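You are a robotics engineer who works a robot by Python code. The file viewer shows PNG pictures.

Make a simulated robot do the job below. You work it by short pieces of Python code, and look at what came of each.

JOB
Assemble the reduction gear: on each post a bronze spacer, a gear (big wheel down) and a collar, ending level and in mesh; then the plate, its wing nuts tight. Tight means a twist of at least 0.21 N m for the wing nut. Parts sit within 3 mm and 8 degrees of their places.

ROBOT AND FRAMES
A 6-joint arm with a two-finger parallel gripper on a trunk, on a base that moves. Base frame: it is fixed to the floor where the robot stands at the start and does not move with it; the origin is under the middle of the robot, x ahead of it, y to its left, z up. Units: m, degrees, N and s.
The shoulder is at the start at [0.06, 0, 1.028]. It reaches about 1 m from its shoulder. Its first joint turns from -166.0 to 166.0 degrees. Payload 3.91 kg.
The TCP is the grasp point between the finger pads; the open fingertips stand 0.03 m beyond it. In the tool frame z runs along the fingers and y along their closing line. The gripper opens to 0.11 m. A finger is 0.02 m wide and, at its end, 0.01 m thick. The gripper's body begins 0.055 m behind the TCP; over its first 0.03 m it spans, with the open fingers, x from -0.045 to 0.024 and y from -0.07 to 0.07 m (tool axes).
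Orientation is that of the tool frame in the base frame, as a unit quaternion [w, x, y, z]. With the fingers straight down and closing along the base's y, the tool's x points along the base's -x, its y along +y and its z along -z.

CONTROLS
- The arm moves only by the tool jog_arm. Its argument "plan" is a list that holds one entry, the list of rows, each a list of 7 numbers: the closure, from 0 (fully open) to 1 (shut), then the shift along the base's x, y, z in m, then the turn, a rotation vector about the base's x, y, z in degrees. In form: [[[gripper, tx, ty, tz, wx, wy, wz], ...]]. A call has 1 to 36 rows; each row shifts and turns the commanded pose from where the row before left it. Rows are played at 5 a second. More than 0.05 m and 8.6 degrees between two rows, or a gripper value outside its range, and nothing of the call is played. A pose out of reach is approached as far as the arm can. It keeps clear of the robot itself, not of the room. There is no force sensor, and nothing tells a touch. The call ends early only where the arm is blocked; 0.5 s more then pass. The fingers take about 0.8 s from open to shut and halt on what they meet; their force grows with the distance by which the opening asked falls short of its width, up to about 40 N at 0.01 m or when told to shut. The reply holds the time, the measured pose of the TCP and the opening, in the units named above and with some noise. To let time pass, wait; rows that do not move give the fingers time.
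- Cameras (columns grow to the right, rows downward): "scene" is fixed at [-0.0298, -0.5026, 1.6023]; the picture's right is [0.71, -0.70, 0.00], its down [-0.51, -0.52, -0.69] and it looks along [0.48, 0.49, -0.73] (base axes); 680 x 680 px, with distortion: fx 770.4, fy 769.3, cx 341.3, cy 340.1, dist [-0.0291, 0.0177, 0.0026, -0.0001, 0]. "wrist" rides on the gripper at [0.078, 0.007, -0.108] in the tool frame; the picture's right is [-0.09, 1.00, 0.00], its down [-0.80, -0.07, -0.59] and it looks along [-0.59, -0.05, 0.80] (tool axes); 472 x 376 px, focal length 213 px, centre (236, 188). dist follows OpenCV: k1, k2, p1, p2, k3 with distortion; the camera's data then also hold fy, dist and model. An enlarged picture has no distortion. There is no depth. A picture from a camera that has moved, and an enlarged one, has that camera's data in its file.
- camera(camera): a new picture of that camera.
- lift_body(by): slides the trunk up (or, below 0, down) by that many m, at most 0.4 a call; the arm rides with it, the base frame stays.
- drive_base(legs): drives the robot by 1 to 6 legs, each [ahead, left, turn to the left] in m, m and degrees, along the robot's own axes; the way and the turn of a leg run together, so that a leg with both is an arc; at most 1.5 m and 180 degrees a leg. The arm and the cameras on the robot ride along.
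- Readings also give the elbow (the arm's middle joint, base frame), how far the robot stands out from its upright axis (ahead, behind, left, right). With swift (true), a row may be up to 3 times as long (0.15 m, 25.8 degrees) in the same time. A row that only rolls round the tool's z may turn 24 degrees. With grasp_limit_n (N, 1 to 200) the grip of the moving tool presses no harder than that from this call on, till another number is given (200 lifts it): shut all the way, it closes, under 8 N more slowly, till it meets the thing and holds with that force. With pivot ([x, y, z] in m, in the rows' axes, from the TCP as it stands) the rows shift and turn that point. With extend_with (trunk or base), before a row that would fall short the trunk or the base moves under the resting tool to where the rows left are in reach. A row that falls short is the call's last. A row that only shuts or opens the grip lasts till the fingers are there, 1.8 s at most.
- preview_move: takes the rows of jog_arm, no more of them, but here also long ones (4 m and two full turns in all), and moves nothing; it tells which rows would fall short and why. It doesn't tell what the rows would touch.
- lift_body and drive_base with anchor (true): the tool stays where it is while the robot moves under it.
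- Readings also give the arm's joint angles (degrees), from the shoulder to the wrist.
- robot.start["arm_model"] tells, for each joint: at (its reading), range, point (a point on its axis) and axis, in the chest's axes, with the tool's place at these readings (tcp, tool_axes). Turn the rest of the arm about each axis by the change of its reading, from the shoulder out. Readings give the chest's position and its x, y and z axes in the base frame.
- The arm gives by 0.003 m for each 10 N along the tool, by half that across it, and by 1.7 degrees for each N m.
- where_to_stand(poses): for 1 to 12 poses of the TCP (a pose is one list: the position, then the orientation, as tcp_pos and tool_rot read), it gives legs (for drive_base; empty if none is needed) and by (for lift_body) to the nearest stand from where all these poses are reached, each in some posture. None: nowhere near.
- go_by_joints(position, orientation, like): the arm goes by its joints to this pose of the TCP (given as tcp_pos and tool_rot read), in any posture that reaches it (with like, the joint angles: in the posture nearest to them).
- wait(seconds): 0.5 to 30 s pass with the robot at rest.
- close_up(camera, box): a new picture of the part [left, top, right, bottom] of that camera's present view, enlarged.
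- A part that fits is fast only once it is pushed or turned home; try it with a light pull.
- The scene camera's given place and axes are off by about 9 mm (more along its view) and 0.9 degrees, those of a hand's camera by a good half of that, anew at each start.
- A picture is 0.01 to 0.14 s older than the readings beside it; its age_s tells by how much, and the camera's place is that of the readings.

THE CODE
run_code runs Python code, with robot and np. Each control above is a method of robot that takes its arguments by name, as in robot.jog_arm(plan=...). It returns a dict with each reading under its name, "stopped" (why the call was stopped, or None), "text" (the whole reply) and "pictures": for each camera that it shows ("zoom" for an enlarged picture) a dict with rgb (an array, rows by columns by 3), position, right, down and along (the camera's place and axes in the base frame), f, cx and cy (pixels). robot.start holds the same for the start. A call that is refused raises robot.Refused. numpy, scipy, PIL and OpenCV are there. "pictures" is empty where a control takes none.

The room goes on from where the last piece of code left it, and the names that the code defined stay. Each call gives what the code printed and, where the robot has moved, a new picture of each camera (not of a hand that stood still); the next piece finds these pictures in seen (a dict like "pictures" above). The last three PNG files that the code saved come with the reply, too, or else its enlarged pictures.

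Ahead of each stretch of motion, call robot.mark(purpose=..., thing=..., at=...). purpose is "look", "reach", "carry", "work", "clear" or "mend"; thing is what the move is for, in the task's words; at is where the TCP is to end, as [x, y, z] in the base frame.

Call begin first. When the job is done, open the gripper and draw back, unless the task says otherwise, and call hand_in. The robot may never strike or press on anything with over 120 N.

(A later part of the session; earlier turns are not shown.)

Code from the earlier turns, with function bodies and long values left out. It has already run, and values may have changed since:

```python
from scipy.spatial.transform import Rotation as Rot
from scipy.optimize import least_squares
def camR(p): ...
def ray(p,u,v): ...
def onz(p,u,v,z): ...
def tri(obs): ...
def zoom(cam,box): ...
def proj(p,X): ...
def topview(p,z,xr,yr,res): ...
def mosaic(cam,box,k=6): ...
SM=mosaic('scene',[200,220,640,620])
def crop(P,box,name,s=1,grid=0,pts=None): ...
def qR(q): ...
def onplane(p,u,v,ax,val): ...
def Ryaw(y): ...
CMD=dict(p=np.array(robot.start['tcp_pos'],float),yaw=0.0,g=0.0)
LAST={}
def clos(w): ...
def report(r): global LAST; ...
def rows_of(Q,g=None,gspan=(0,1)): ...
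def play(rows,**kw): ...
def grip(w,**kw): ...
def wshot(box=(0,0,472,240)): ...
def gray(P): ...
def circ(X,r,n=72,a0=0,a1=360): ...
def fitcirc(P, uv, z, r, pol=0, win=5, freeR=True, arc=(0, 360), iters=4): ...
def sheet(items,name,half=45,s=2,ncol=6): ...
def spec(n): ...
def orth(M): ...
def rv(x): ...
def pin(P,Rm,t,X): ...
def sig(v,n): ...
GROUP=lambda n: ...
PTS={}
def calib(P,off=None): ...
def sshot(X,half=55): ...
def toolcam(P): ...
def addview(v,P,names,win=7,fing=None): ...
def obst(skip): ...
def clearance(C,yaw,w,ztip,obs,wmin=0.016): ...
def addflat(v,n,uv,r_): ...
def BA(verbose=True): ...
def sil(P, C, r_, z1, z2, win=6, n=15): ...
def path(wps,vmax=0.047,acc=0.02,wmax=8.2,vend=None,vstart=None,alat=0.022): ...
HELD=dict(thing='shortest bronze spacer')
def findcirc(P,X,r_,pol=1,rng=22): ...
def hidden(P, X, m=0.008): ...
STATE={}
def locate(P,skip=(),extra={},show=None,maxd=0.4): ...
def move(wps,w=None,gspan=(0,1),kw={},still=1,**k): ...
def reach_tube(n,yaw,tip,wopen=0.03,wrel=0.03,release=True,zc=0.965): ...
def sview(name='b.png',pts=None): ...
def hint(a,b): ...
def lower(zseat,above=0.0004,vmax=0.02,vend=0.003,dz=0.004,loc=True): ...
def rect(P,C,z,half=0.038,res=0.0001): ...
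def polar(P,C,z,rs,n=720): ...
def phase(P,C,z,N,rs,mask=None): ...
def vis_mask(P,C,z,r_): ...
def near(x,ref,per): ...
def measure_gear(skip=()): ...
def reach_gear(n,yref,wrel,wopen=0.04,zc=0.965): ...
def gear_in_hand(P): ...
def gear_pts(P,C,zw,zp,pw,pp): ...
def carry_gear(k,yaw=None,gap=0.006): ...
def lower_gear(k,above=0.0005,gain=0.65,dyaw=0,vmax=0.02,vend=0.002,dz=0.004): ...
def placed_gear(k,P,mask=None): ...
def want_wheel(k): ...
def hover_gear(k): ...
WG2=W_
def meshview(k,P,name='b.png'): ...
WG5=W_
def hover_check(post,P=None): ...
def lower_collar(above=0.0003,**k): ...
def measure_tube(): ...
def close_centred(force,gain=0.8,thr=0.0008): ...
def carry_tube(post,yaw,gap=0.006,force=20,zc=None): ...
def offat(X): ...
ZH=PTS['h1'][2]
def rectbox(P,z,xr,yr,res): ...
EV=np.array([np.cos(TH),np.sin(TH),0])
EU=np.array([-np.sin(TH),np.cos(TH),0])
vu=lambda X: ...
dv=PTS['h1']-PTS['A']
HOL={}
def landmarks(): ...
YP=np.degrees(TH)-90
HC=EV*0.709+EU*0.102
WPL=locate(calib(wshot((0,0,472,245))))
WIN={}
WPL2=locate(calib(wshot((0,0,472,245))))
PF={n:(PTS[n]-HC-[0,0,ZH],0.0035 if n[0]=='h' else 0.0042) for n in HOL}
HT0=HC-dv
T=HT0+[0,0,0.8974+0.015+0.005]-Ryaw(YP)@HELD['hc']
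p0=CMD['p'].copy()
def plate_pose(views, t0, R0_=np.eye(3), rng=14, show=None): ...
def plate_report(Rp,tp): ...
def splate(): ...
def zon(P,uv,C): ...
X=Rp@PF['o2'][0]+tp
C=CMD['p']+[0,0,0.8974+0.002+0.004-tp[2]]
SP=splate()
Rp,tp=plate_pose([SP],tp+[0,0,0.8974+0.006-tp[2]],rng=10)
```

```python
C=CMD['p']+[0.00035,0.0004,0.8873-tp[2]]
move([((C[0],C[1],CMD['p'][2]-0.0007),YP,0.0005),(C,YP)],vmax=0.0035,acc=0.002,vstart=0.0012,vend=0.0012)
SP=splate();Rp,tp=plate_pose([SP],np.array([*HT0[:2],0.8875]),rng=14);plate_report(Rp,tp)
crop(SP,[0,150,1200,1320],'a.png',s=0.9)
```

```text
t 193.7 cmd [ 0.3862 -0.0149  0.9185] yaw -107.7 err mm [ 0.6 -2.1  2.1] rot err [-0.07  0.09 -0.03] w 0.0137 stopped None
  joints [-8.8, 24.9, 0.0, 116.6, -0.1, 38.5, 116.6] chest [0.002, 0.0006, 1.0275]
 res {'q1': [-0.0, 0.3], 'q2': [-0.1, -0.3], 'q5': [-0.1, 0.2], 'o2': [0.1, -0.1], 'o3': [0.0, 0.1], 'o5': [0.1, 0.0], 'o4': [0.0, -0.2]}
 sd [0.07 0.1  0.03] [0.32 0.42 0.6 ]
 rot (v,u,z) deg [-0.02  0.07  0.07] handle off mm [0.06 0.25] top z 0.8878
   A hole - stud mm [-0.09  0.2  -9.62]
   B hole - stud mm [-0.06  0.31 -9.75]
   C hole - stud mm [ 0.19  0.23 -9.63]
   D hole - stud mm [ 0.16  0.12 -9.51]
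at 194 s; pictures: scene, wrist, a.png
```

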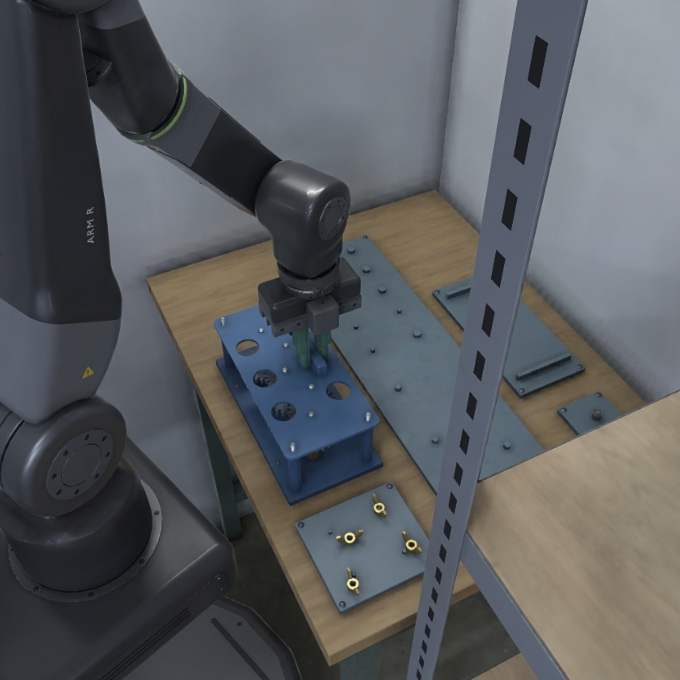

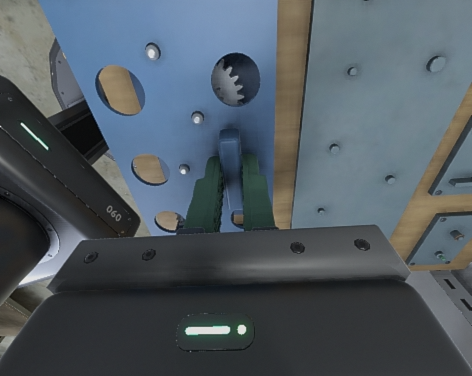

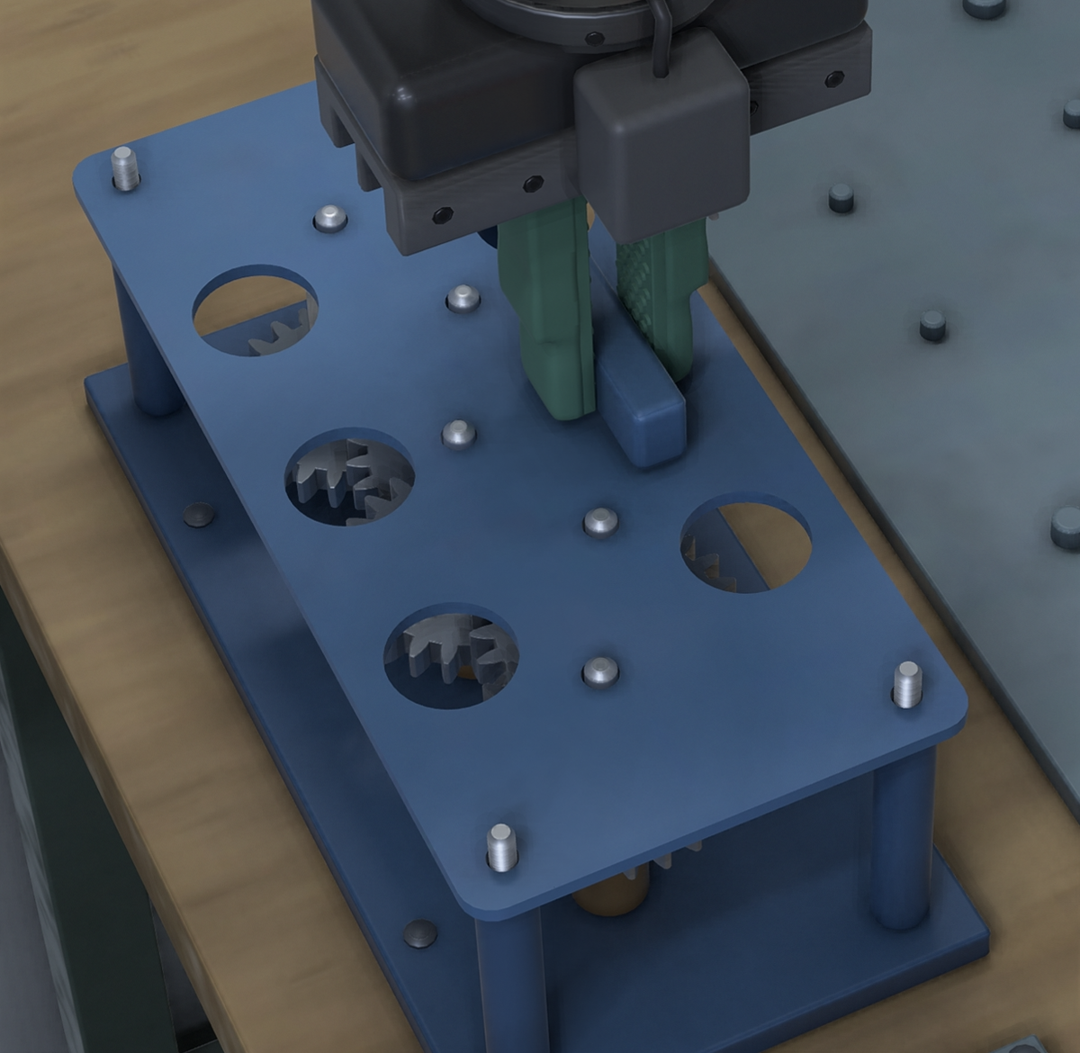

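```python
SN=calib(mosaic('scene',[320,480,435,605]))
crop(SN,[0,0,690,750],'a.png',s=1.6,grid=50)
crop(WG5,[0,400,850,1300],'b.png',s=1.3,grid=50)
crop(WG2,[200,1150,850,1470],'c.png',s=1.8,grid=50)
```

```text
at 194 s; pictures: a.png, b.png, c.png
```

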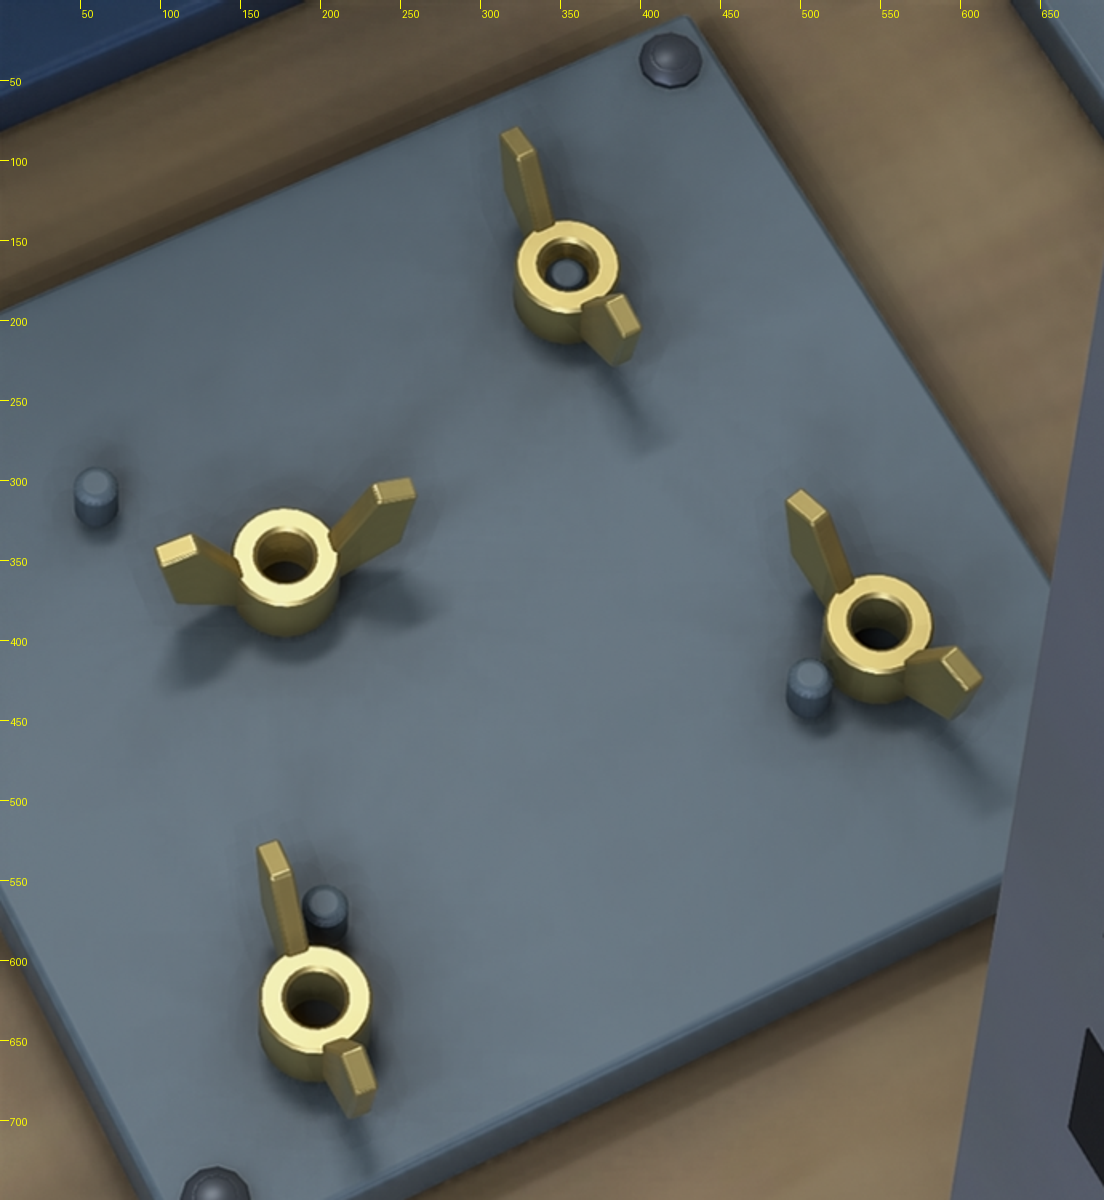

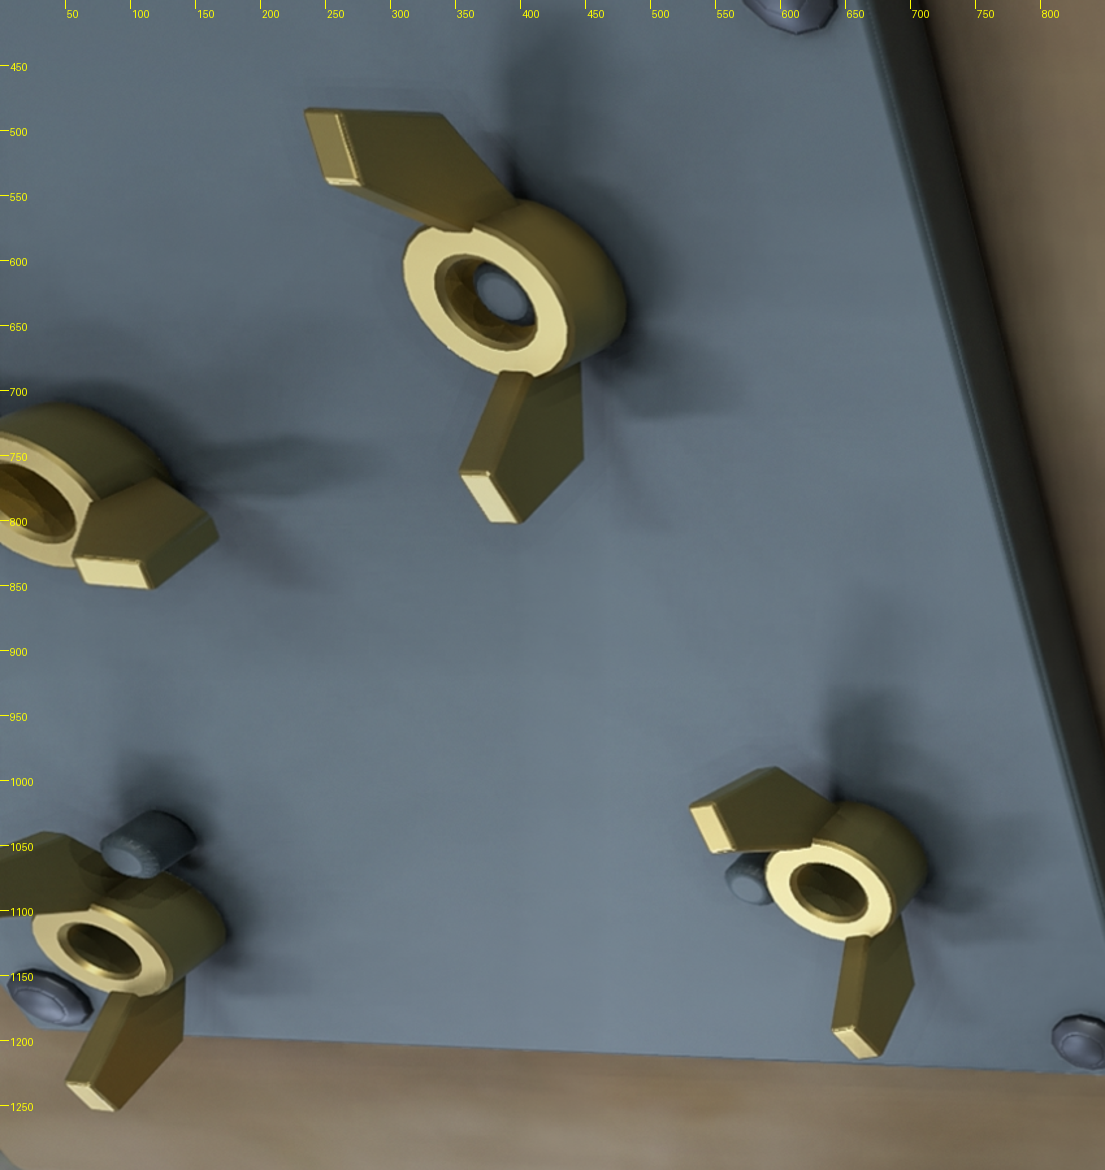

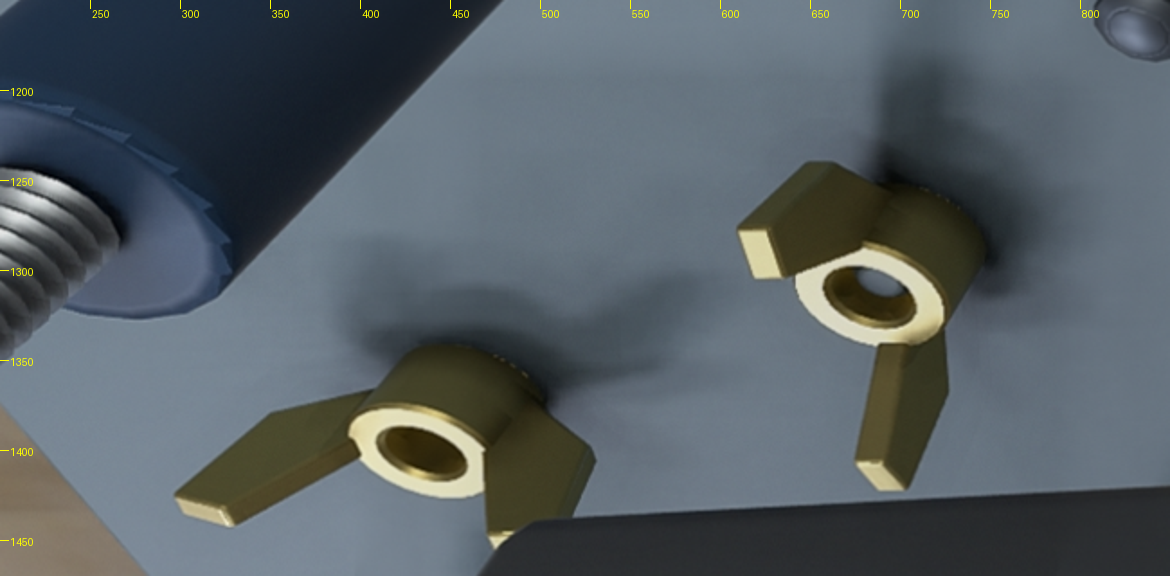

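```python
nut_px={'w1':dict(c=[(SN,354.5,165.5),(WG5,373.5,631.5),(WG2,683,1313)],a=[(SN,323,89),(WG5,255,512),(WG2,622,1290)],b=[(SN,389,197),(WG5,377,782),(WG2,690,1413)]),
'w2':dict(c=[(SN,549,389),(WG5,637,1084)],a=[(SN,504,317),(WG5,547,1037)],b=[(SN,601,417),(WG5,657,1201)]),
'w3':dict(c=[(SN,197,623),(WG5,78,1130)],a=[(SN,171,537)],b=[(SN,225,668),(WG5,71,1242)]),
'w4':dict(c=[(SN,178,347),(WG2,434,1401)],a=[(SN,111,342),(WG2,315,1432)],b=[(SN,246,306),(WG5,87,841)])}
NUT={}
for n,d in nut_px.items():
    o={k:tri(v) for k,v in d.items() if len(v)>1};print(n,{k:(v[0],np.round(max(v[1])*1e3,2)) for k,v in o.items()})
ZN=0.8168;ZWT=0.8268
for n,d in nut_px.items():
    c,rr,res,Y,sc=findcirc(SN,onz(*d['c'][0],ZN),0.0038,1,rng=5);c2,rr2,res2,Y2,sc2=findcirc(SN,Y,0.0062,-1,rng=3)
    a,b=onz(*d['a'][0],ZWT),onz(*d['b'][0],ZWT);az=np.degrees(np.arctan2(*(a-b)[1::-1]))%180
    NUT[n]=(Y,az);print(n,Y,vu(Y),'r',rr,rr2,'wing az',az,'span',np.linalg.norm(a-b),'mid',(a+b)/2-Y)
Y=tri(nut_px['w1']['c'])[0];az=np.radians(NUT['w1'][1]);e=np.array([np.cos(az),np.sin(az),0]);nrm=np.array([e[1],-e[0],0])
for uv in [(262,486),(278,540),(340,487),(397,554),(363,577),(400,801),(377,764),(448,753),(446,680),(408,688)]:
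    o,d=ray(WG5,*uv);X=o+d*((Y+nrm*0.0012-o)@nrm)/(d@nrm);print(uv,'r %.1f z %.1f'%((X-Y)@e*1e3,(X[2]-Y[2])*1e3))
print('thick',np.linalg.norm(onz(WG5,377,801,ZWT)-onz(WG5,401,801,ZWT)))
print('hub bottom',onz(SN,178,397,0.8085),NUT['w4'][0])
npeg={}
for n,uv in dict(a=(60,303),b=(506,423),c=(203,565)).items(): npeg[n]=onz(SN,*uv,0.8145);print(n,npeg[n])
print(tri([(SN,203,565),(WG5,95,1058)]))
```

```text
w1 {'c': (array([ 0.3277, -0.1915,  0.8162]), np.float64(0.18)), 'a': (array([ 0.3318, -0.1788,  0.8247]), np.float64(0.1)), 'b': (array([ 0.3237, -0.2043,  0.8246]), np.float64(0.12))}
w2 {'c': (array([ 0.3195, -0.2503,  0.8161]), np.float64(0.03)), 'a': (array([ 0.3206, -0.2372,  0.8247]), np.float64(0.1)), 'b': (array([ 0.3182, -0.2636,  0.8248]), np.float64(0.07))}
w3 {'c': (array([ 0.2393, -0.2375,  0.8162]), np.float64(0.14)), 'b': (array([ 0.234 , -0.2497,  0.8246]), np.float64(0.11))}
w4 {'c': (array([ 0.2756, -0.1955,  0.8163]), np.float64(0.08)), 'a': (array([ 0.2641, -0.1894,  0.8246]), np.float64(0.0)), 'b': (array([ 0.2874, -0.2019,  0.8248]), np.float64(0.12))}
w1 [ 0.3277 -0.1917  0.8168] [ 0.3704 -0.083   0.8168] r 0.003817363523963423 0.006065264788021209 wing az 72.29866419309839 span 0.026718398365006998 mid [-0.0009 -0.0008  0.01  ]
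w2 [ 0.3193 -0.2503  0.8168] [ 0.3803 -0.1414  0.8168] r 0.0038079903191308466 0.006074693182822239 wing az 84.95533613867751 span 0.026477573291154154 mid [-0.0009 -0.0007  0.01  ]
w3 [ 0.2391 -0.2375  0.8168] [ 0.2999 -0.1536  0.8168] r 0.00381416621279536 0.006066771146502058 wing az 66.46421970183007 span 0.026640625619938255 mid [-0.0006 -0.0007  0.01  ]
w4 [ 0.2755 -0.1957  0.8168] [ 0.3219 -0.1027  0.8168] r 0.003815824928726931 0.006068347860602601 wing az 152.32412163288518 span 0.026390309614870596 mid [-0.0006 -0.0007  0.01  ]
(262, 486) r 15.5 z 7.7
(278, 540) r 10.9 z 8.6
(340, 487) r 13.7 z -2.0
(397, 554) r 6.4 z -6.2
(363, 577) r 5.5 z -0.1
(400, 801) r -15.9 z 7.8
(377, 764) r -11.4 z 8.7
(448, 753) r -14.1 z -2.0
(446, 680) r -7.1 z -6.1
(408, 688) r -6.0 z -0.0
thick 0.002593909006638615
hub bottom [ 0.2713 -0.2     0.8085] [ 0.2755 -0.1957  0.8168]
a [ 0.2667 -0.1726  0.8145]
b [ 0.3092 -0.2488  0.8145]
c [ 0.2486 -0.2295  0.8145]
(array([ 0.2488, -0.2293,  0.8139]), [np.float64(6.214740040403611e-05), np.float64(6.214740040402794e-05)])
at 194 s; pictures: none, as the robot has not moved
```

```python
ZN=0.8162;ZWT=0.8247;HN=0.0077
for n,d in nut_px.items():
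    c,rr,res,Y,sc=findcirc(SN,onz(*d['c'][0],ZN),0.0038,1,rng=5);NUT[n]=(Y,NUT[n][1]);PTS[n]=Y
for n,uv in dict(n3=(135,749)).items():
    X=onz(SN,*uv,PTS['n1'][2]);P=SM;c,rr,res,Y,sc=findcirc(SM,X,0.004,0,rng=6);PTS[n]=Y;print(n,Y,res,sc)
X=PTS['n3']+PTS['n1']-PTS['n2'];c,rr,res,Y,sc=findcirc(WG5,X,0.004,0,rng=10);PTS['n4']=X;print(X,Y,res,sc)
def landmarks():
    L={n:(PTS[n],0.0039,0,1.5) for n in ['t1','t2','t4','n1','n2','n3','n4']}
    L.update({n:(PTS[n],0.00195,-1,0.6) for n in 'ABCD' if n not in STATE.get('nuts',[])})
    L.update({n:(X,0.01486,0,0.4) for n,X in STATE.get('win',{}).items()})
    L.update({n:(PTS[n],0.0038,1,0.8) for n in STATE.get('ontray',[])})
    return L
STATE['ontray']=['w1','w2','w3','w4']
def nut_pts(C,az):
    e=np.array([np.cos(np.radians(az)),np.sin(np.radians(az)),0])
    return np.concatenate([circ(C,0.0038,20),circ(C,0.0061,30)]+[[C+s*e*r_+[0,0,z]] for s in (1,-1) for r_,z in [(0.0113,0.0086),(0.0134,0.0083),(0.0155,0.0079)]])
def measure_nut():
    n=HELD['n'];P=locate(calib(wshot((0,0,472,245))),skip=[n])
    c,rr,res,Y,sc=max([findcirc(P,PTS[n],0.0061,-1),findcirc(P,PTS[n],0.0038,1)],key=lambda a:a[4]-a[2])
    if res>0.45 or sc<0.45: print('  weak fit, using map');Y=PTS[n].copy()
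    Yt=P['R'].T@(Y-P['p']);HELD['tool']=Yt
    print('seen',Y,'map',PTS[n],'r %.2f res %.2f sc %.2f'%(rr*1e3,res,sc),'in tool mm',np.round(Yt*1e3,2))
    crop(P,[1150,750,1650,1250],'a.png',s=1.8,pts=proj(P,nut_pts(Y,NUT[n][1])));return P
def reach_nut(n,yaw,ztip,wopen=0.024,wrel=0.03,shift=0,zc=0.968,via=None):
    T=np.r_[PTS[n][:2],ztip+0.03]+Ryaw(yaw)@[shift,0,0];C=T-offat(T);p0=CMD['p'].copy();y0=CMD['yaw']
    robot.mark(purpose='clear',thing=HELD['thing'],at=[p0[0],p0[1],0.96])
    if wrel: grip(wrel)
    robot.mark(purpose='reach',thing='wing nut',at=T.tolist())
    move([((p0[0],p0[1],zc),y0,(0.022,0.03))]+(via or [])+[((C[0],C[1],0.96),yaw,(0.03,0.04)),(C,yaw)],w=wopen,gspan=(0.3,0.55),vend=0.005)
    HELD.clear();HELD.update(thing='wing nut',n=n)
    return measure_nut()
W_=reach_nut('w1',NUT['w1'][1]-180,0.8103)
SP=splate();Rp,tp=plate_pose([SP],np.array([*HT0[:2],0.8875]),rng=8);plate_report(Rp,tp)
```

```text
n3 [ 0.2168 -0.2442  0.8089] 0.25349792798527926 0.9916117
[ 0.3289 -0.2799  0.809 ] [ 0.3293 -0.2801  0.809 ] 0.5148622045594836 0.91396415
t 195.4 cmd [ 0.3862 -0.0149  0.9185] yaw -107.7 err mm [ 0.8 -0.7  1. ] rot err [-0.07  0.09 -0.03] w 0.0295 stopped None
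  joints [-8.7, 25.1, 0.0, 116.7, -0.1, 38.3, 116.5] chest [0.002, 0.0007, 1.0275]
t 198.7 cmd [ 0.327  -0.1903  0.8397] yaw -107.7 err mm [ 3.2 -1.7  0.8] rot err [ 0.    0.   -0.12] w 0.0248 stopped None
  joints [24.1, 38.3, 0.0, 118.6, -0.3, 23.0, 84.0] chest [-0.0, 0.0007, 1.0282]
located with {'n2': [-0.4, 0.4]}
  true-cmd mm [ 2.21 -1.76  1.41] sd [0.78 0.28 0.92] rot [-0.11 -0.01 -0.08]
seen [ 0.328  -0.1917  0.8162] map [ 0.3279 -0.1915  0.8162] r 3.80 res 0.23 sc 0.97 in tool mm [-0.03 -1.28 24.91]
 res {'q1': [-0.3, 0.1], 'q2': [-0.3, -0.2], 'q3': [-0.1, 0.4], 'q4': [0.2, 0.6], 'q5': [-0.2, -0.2], 'o1': [0.2, 0.0], 'o2': [0.2, -0.2], 'o3': [0.1, 0.1], 'o5': [0.0, -0.2], 'o4': [-0.0, -0.0]}
 sd [0.07 0.08 0.03] [0.31 0.39 0.55]
 rot (v,u,z) deg [ 0.03 -0.04  0.05] handle off mm [-0.32  0.32] top z 0.8878
   A hole - stud mm [-0.44  0.28 -9.59]
   B hole - stud mm [-0.41  0.37 -9.56]
   C hole - stud mm [-0.22  0.31 -9.63]
   D hole - stud mm [-0.24  0.22 -9.68]
at 199 s; pictures: scene, wrist, a.png
```

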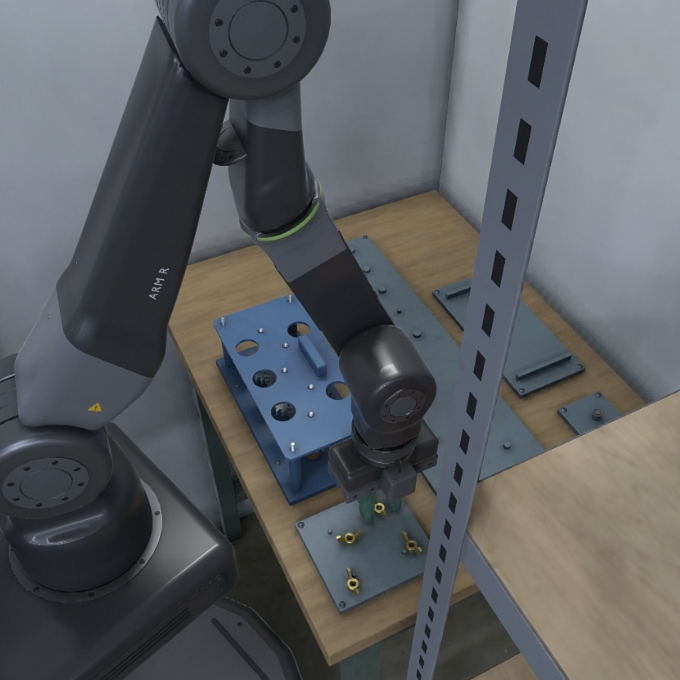

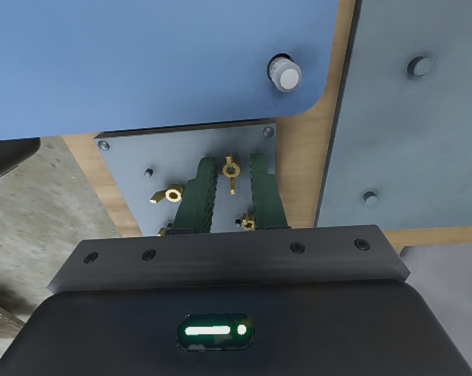

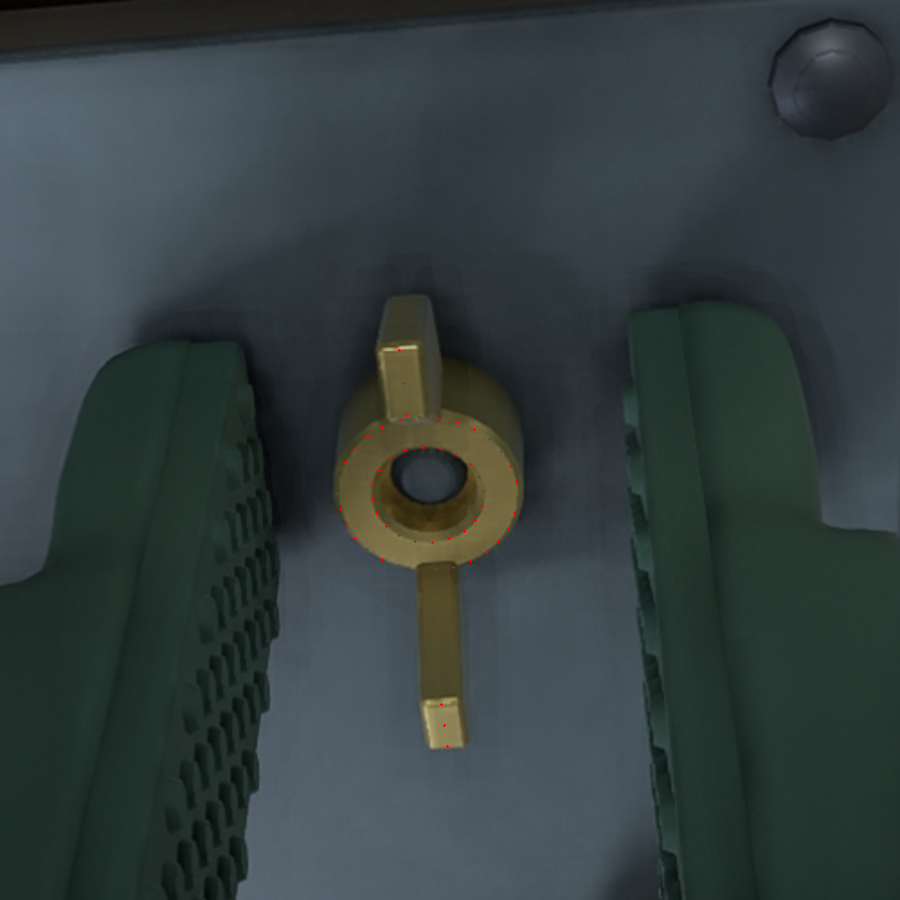

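```python
ZPL=0.8878
STATE['win']={n:Rp@PF[n][0]+tp for n in WIN};PL=(Rp.copy(),tp.copy())
def close_nut(force=25,zt=0.0242,gain=0.8):
    t=HELD['tool'].copy();t[2]=np.clip(t[2]-zt,-0.001,0.0015);t[0]-=HELD.get('shift',0)
    d=Ryaw(CMD['yaw'])@t*gain
    if np.linalg.norm(d)>0.0006: play([[1.0,float(d[0]),float(d[1]),float(d[2]),0,0,0]]+[[1.0,0,0,0,0,0,0]]*3,grasp_limit_n=force)
    else: grip(0,grasp_limit_n=force)
    return measure_nut()
def carry_nut(stud,yaw,gap=0.004,via=None):
    n=HELD['n'];STATE['ontray'].remove(n);t=HELD['tool'].copy();t[1]=0;t[2]+=HN;HELD['bot']=t;HELD['stud']=stud
    T=PTS[stud]+[0,0,gap]-Ryaw(yaw)@t;C=T-offat(T);p0=CMD['p'].copy()
    robot.mark(purpose='carry',thing='wing nut',at=[T[0],T[1],T[2]-gap-0.001])
    move([((p0[0],p0[1],0.958),CMD['yaw'],(0.03,0.025))]+(via or [])+[((C[0],C[1],0.958),yaw,(0.025,0.015)),(C,yaw)],vend=0.005,vstart=0.012)
    return hover_nut()
def hover_nut():
    stud=HELD['stud'];P=locate(calib(wshot((0,0,472,245))),skip=[stud]);TC=toolcam(P);top=HELD['tool']*[1,0,1]
    c,rr,res,Y,sc=findcirc(TC,top,0.0038,1,rng=10);print('in hand now',np.round(Y*1e3,2),'was',np.round(HELD['tool']*1e3,2),'res %.2f sc %.2f'%(res,sc))
    B=P['p']+P['R']@HELD['bot'];d=PTS[stud]-B;HELD.update(d=d,B=B,e=P['p']-P['cmd']-offat(0));print('stud tip - nut bottom mm',np.round(d*1e3,2),'e',np.round(HELD['e']*1e3,2))
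    Tw=P['p']+P['R']@top
    crop(P,[1150,750,1650,1250],'a.png',s=1.8,pts=proj(P,np.concatenate([nut_pts(Tw,CMD['yaw']+HELD.get('rel',0)),circ(PTS[stud],0.00195,12)])))
    Q=sshot(PTS[stud],30);crop(Q,[0,0,360,360],'b.png',s=2.5,pts=proj(Q,nut_pts(Tw,CMD['yaw']+HELD.get('rel',0))))
    return P
W_=close_nut()
print(LAST['width'])
```

```text
t 200.0 cmd [ 0.3261 -0.19    0.8391] yaw -107.7 err mm [ 1.9 -1.6  1.6] rot err [ 0.09  0.07 -0.12] w 0.0115 stopped None
  joints [24.0, 38.4, 0.0, 118.7, -0.2, 23.0, 83.9] chest [-0.0001, 0.0008, 1.0282]
located with {'n2': [-0.0, -1.1], 'C': [0.2, 1.0], 'w4': [-0.3, -0.2]}
  true-cmd mm [ 1.65 -0.79  1.13] sd [0.13 0.14 0.3 ] rot [ 0.01  0.14 -0.02]
  weak fit, using map
seen [ 0.3279 -0.1915  0.8162] map [ 0.3279 -0.1915  0.8162] r 3.55 res 0.67 sc 0.57 in tool mm [-0.58  0.49 24.06]
0.0115
at 200 s; pictures: scene, wrist, a.png
```

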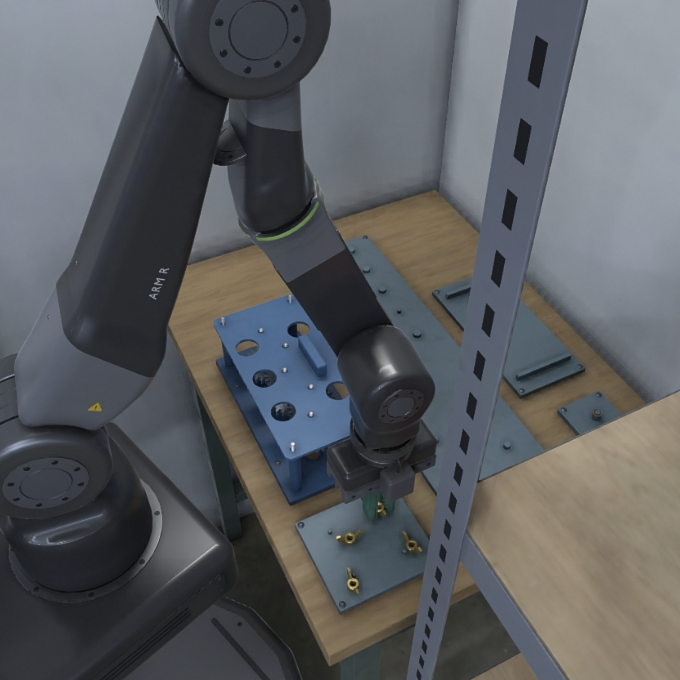

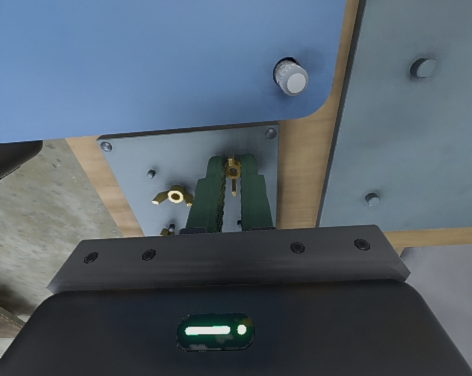

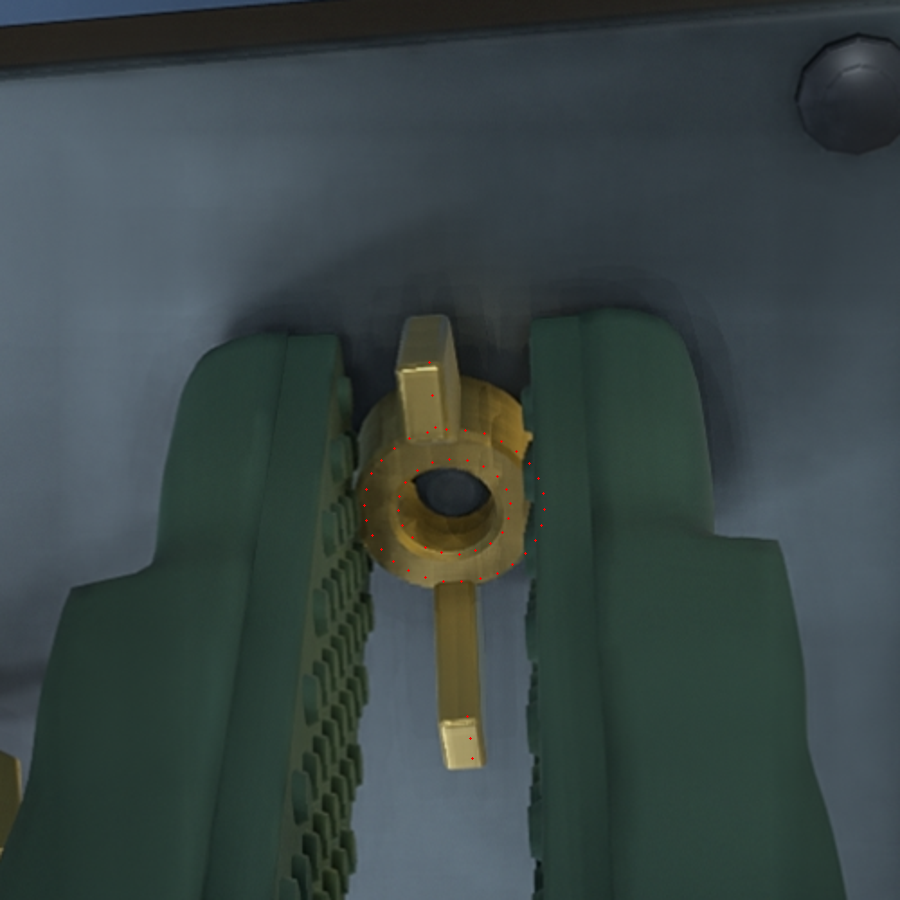

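```python
HELD['tool']=np.array([-0.0011,0,0.0241])
W_=carry_nut('C',15)
```

```text
t 205.6 cmd [ 0.3688 -0.1278  0.9326] yaw 15.0 err mm [ 1.5 -2.8  0.3] rot err [ 0.    0.   -0.18] w 0.0114 stopped None
  joints [11.6, 23.9, 0.0, 114.7, 0.2, 41.3, -26.6] chest [-0.0002, 0.0011, 1.0282]
located with {'t4': [0.4, -1.5], 'D': [0.5, 0.0], 'o2': [0.0, 0.0], 'o3': [-0.3, -0.2], 'o5': [0.0, 1.0], 'o4': [-0.0, -0.3]}
  true-cmd mm [ 0.57 -1.7   0.32] sd [0.12 0.12 0.17] rot [ 0.14 -0.03 -0.15]
in hand now [-1.09 -0.1  24.1 ] was [-1.1  0.  24.1] res 0.02 sc 0.67
stud tip - nut bottom mm [ 0.31  0.43 -3.72] e [-0.33 -0.5  -0.28]
at 206 s; pictures: scene, wrist, a.png, b.png
```

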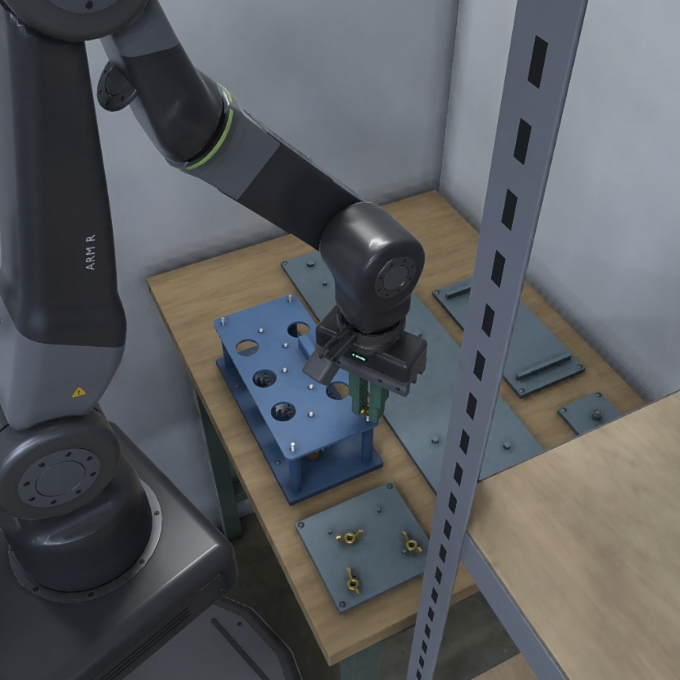

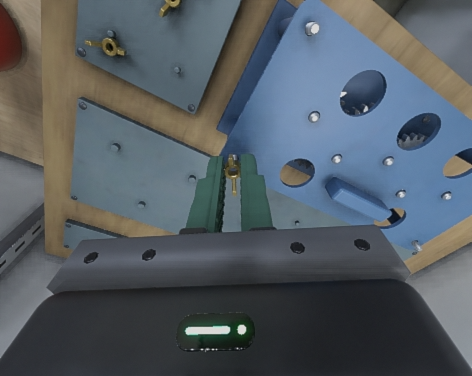

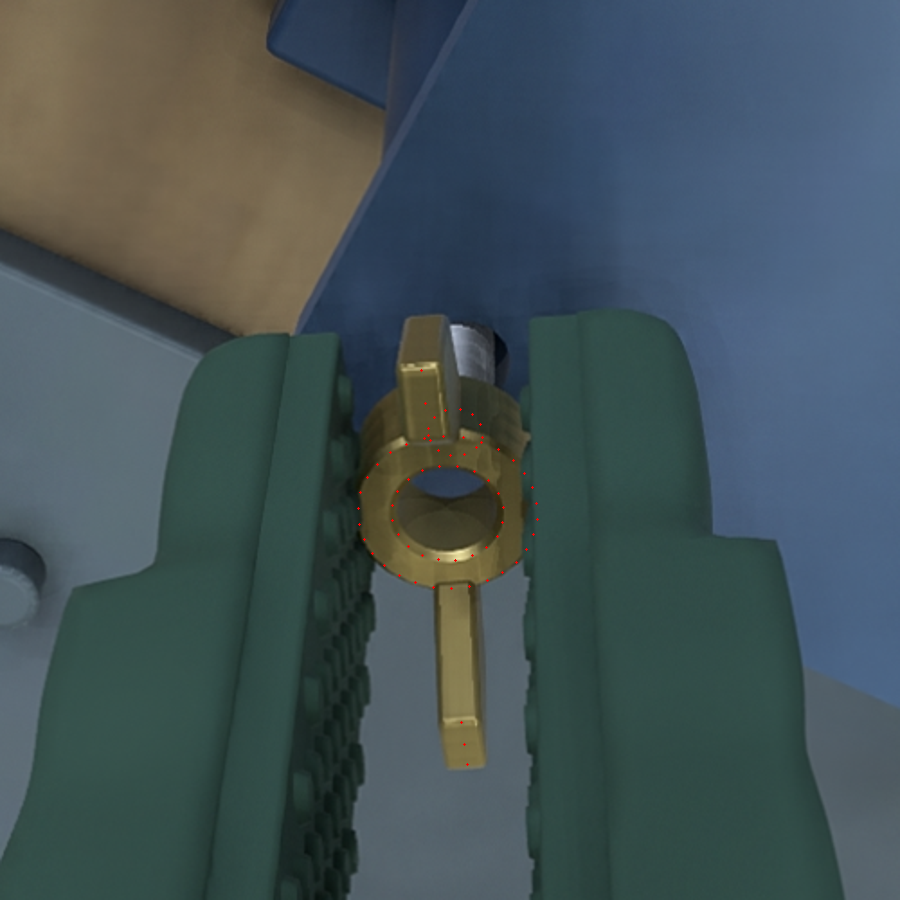

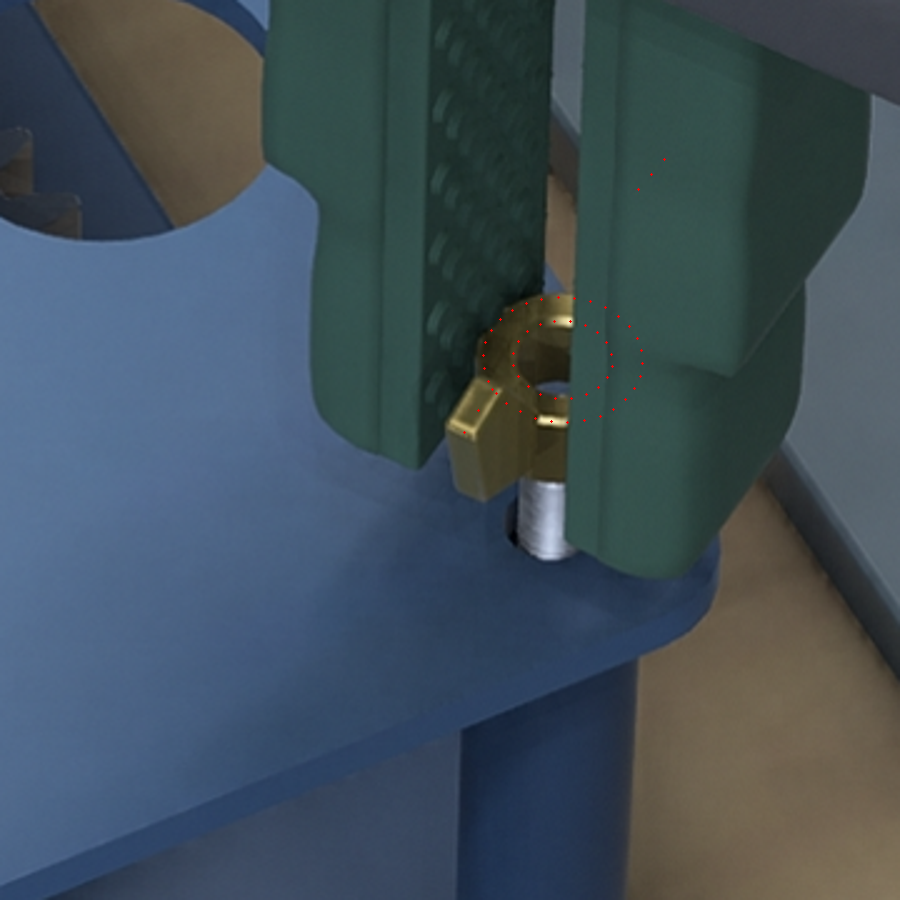

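```python
def set_nut(depth=0.0035):
    d=HELD['d']+0.4*HELD['e']*[1,1,0];C=CMD['p']+[d[0],d[1],d[2]-depth];y=CMD['yaw']
    move([((C[0],C[1],CMD['p'][2]-0.0012),y,0.001),(C,y)],vmax=0.003,acc=0.002,vend=0.0012)
    return hover_nut()
W_=set_nut()
```

```text
t 207.0 cmd [ 0.369  -0.1276  0.9254] yaw 15.0 err mm [ 0.6 -1.7  0.3] rot err [ 0.    0.   -0.18] w 0.0114 stopped None
  joints [11.5, 25.0, 0.0, 115.1, 0.2, 39.9, -26.5] chest [-0.0002, 0.0011, 1.0282]
located with {'t4': [1.8, -1.3], 'n4': [-1.2, 0.3], 'D': [0.4, 0.3], 'o3': [-0.3, -0.4], 'o5': [0.2, 0.9], 'o4': [-0.2, -0.4]}
  true-cmd mm [ 0.94 -1.3   0.04] sd [0.11 0.13 0.17] rot [ 0.1  -0.01 -0.16]
in hand now [-0.67  0.03 24.1 ] was [-1.1  0.  24.1] res 0.34 sc 0.71
stud tip - nut bottom mm [-0.22 -0.18  3.78] e [ 0.04 -0.1  -0.56]
at 207 s; pictures: scene, wrist, a.png, b.png
```

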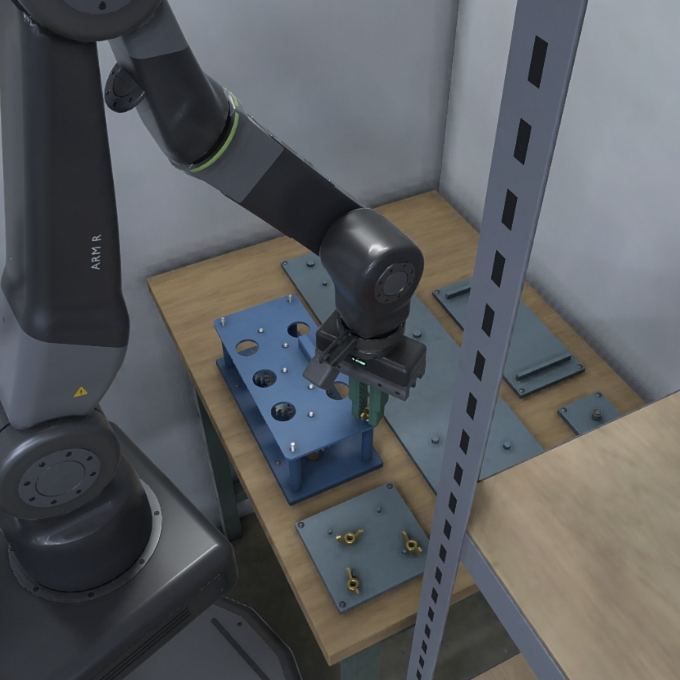

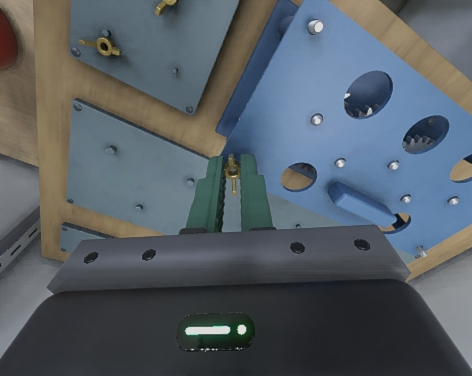

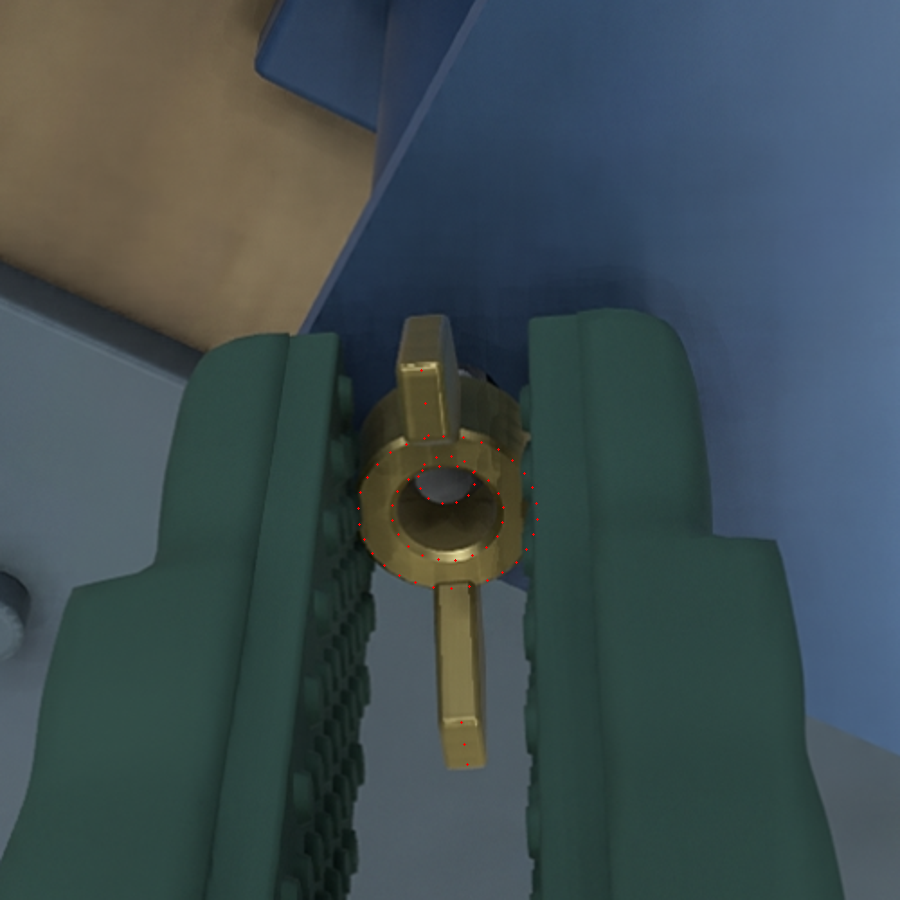

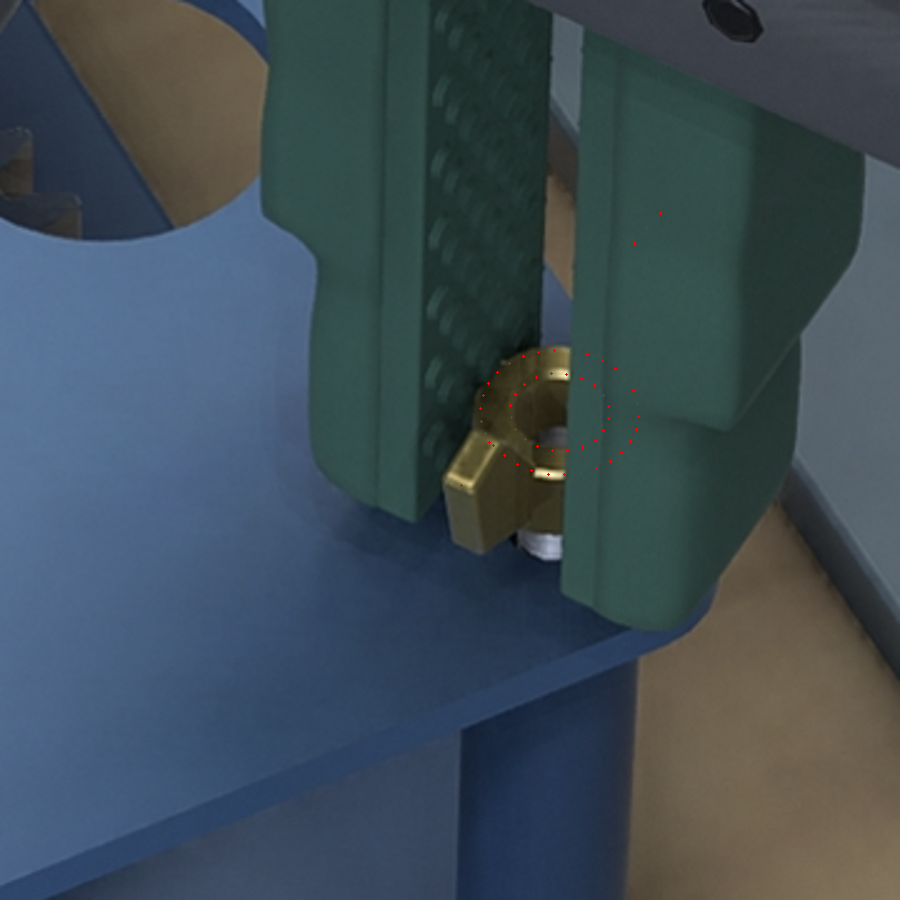

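```python
move([(CMD['p']+[-0.0001,-0.0001,-0.004],CMD['yaw'])],vmax=0.002,acc=0.002,vend=0.001)
W_=hover_nut()
```

```text
t 208.1 cmd [ 0.3689 -0.1277  0.9214] yaw 15.0 err mm [ 0.5 -2.9  1.1] rot err [ 0.    0.   -0.18] w 0.0114 stopped None
  joints [11.5, 25.3, 0.0, 115.3, 0.2, 39.3, -26.4] chest [-0.0001, 0.001, 1.0282]
located with {'t4': [1.9, -1.8], 'n4': [-1.2, -0.0], 'D': [0.2, 0.5], 'o3': [-0.1, -0.2], 'o5': [0.1, 0.8], 'o4': [-0.1, -0.3]}
  true-cmd mm [ 1.09 -1.42  1.4 ] sd [0.11 0.13 0.17] rot [ 0.09 -0.08 -0.19]
in hand now [-0.69  0.09 24.1 ] was [-1.1  0.  24.1] res 0.32 sc 0.67
stud tip - nut bottom mm [-0.32  0.05  6.42] e [ 0.19 -0.22  0.8 ]
at 208 s; pictures: scene, wrist, a.png, b.png
```

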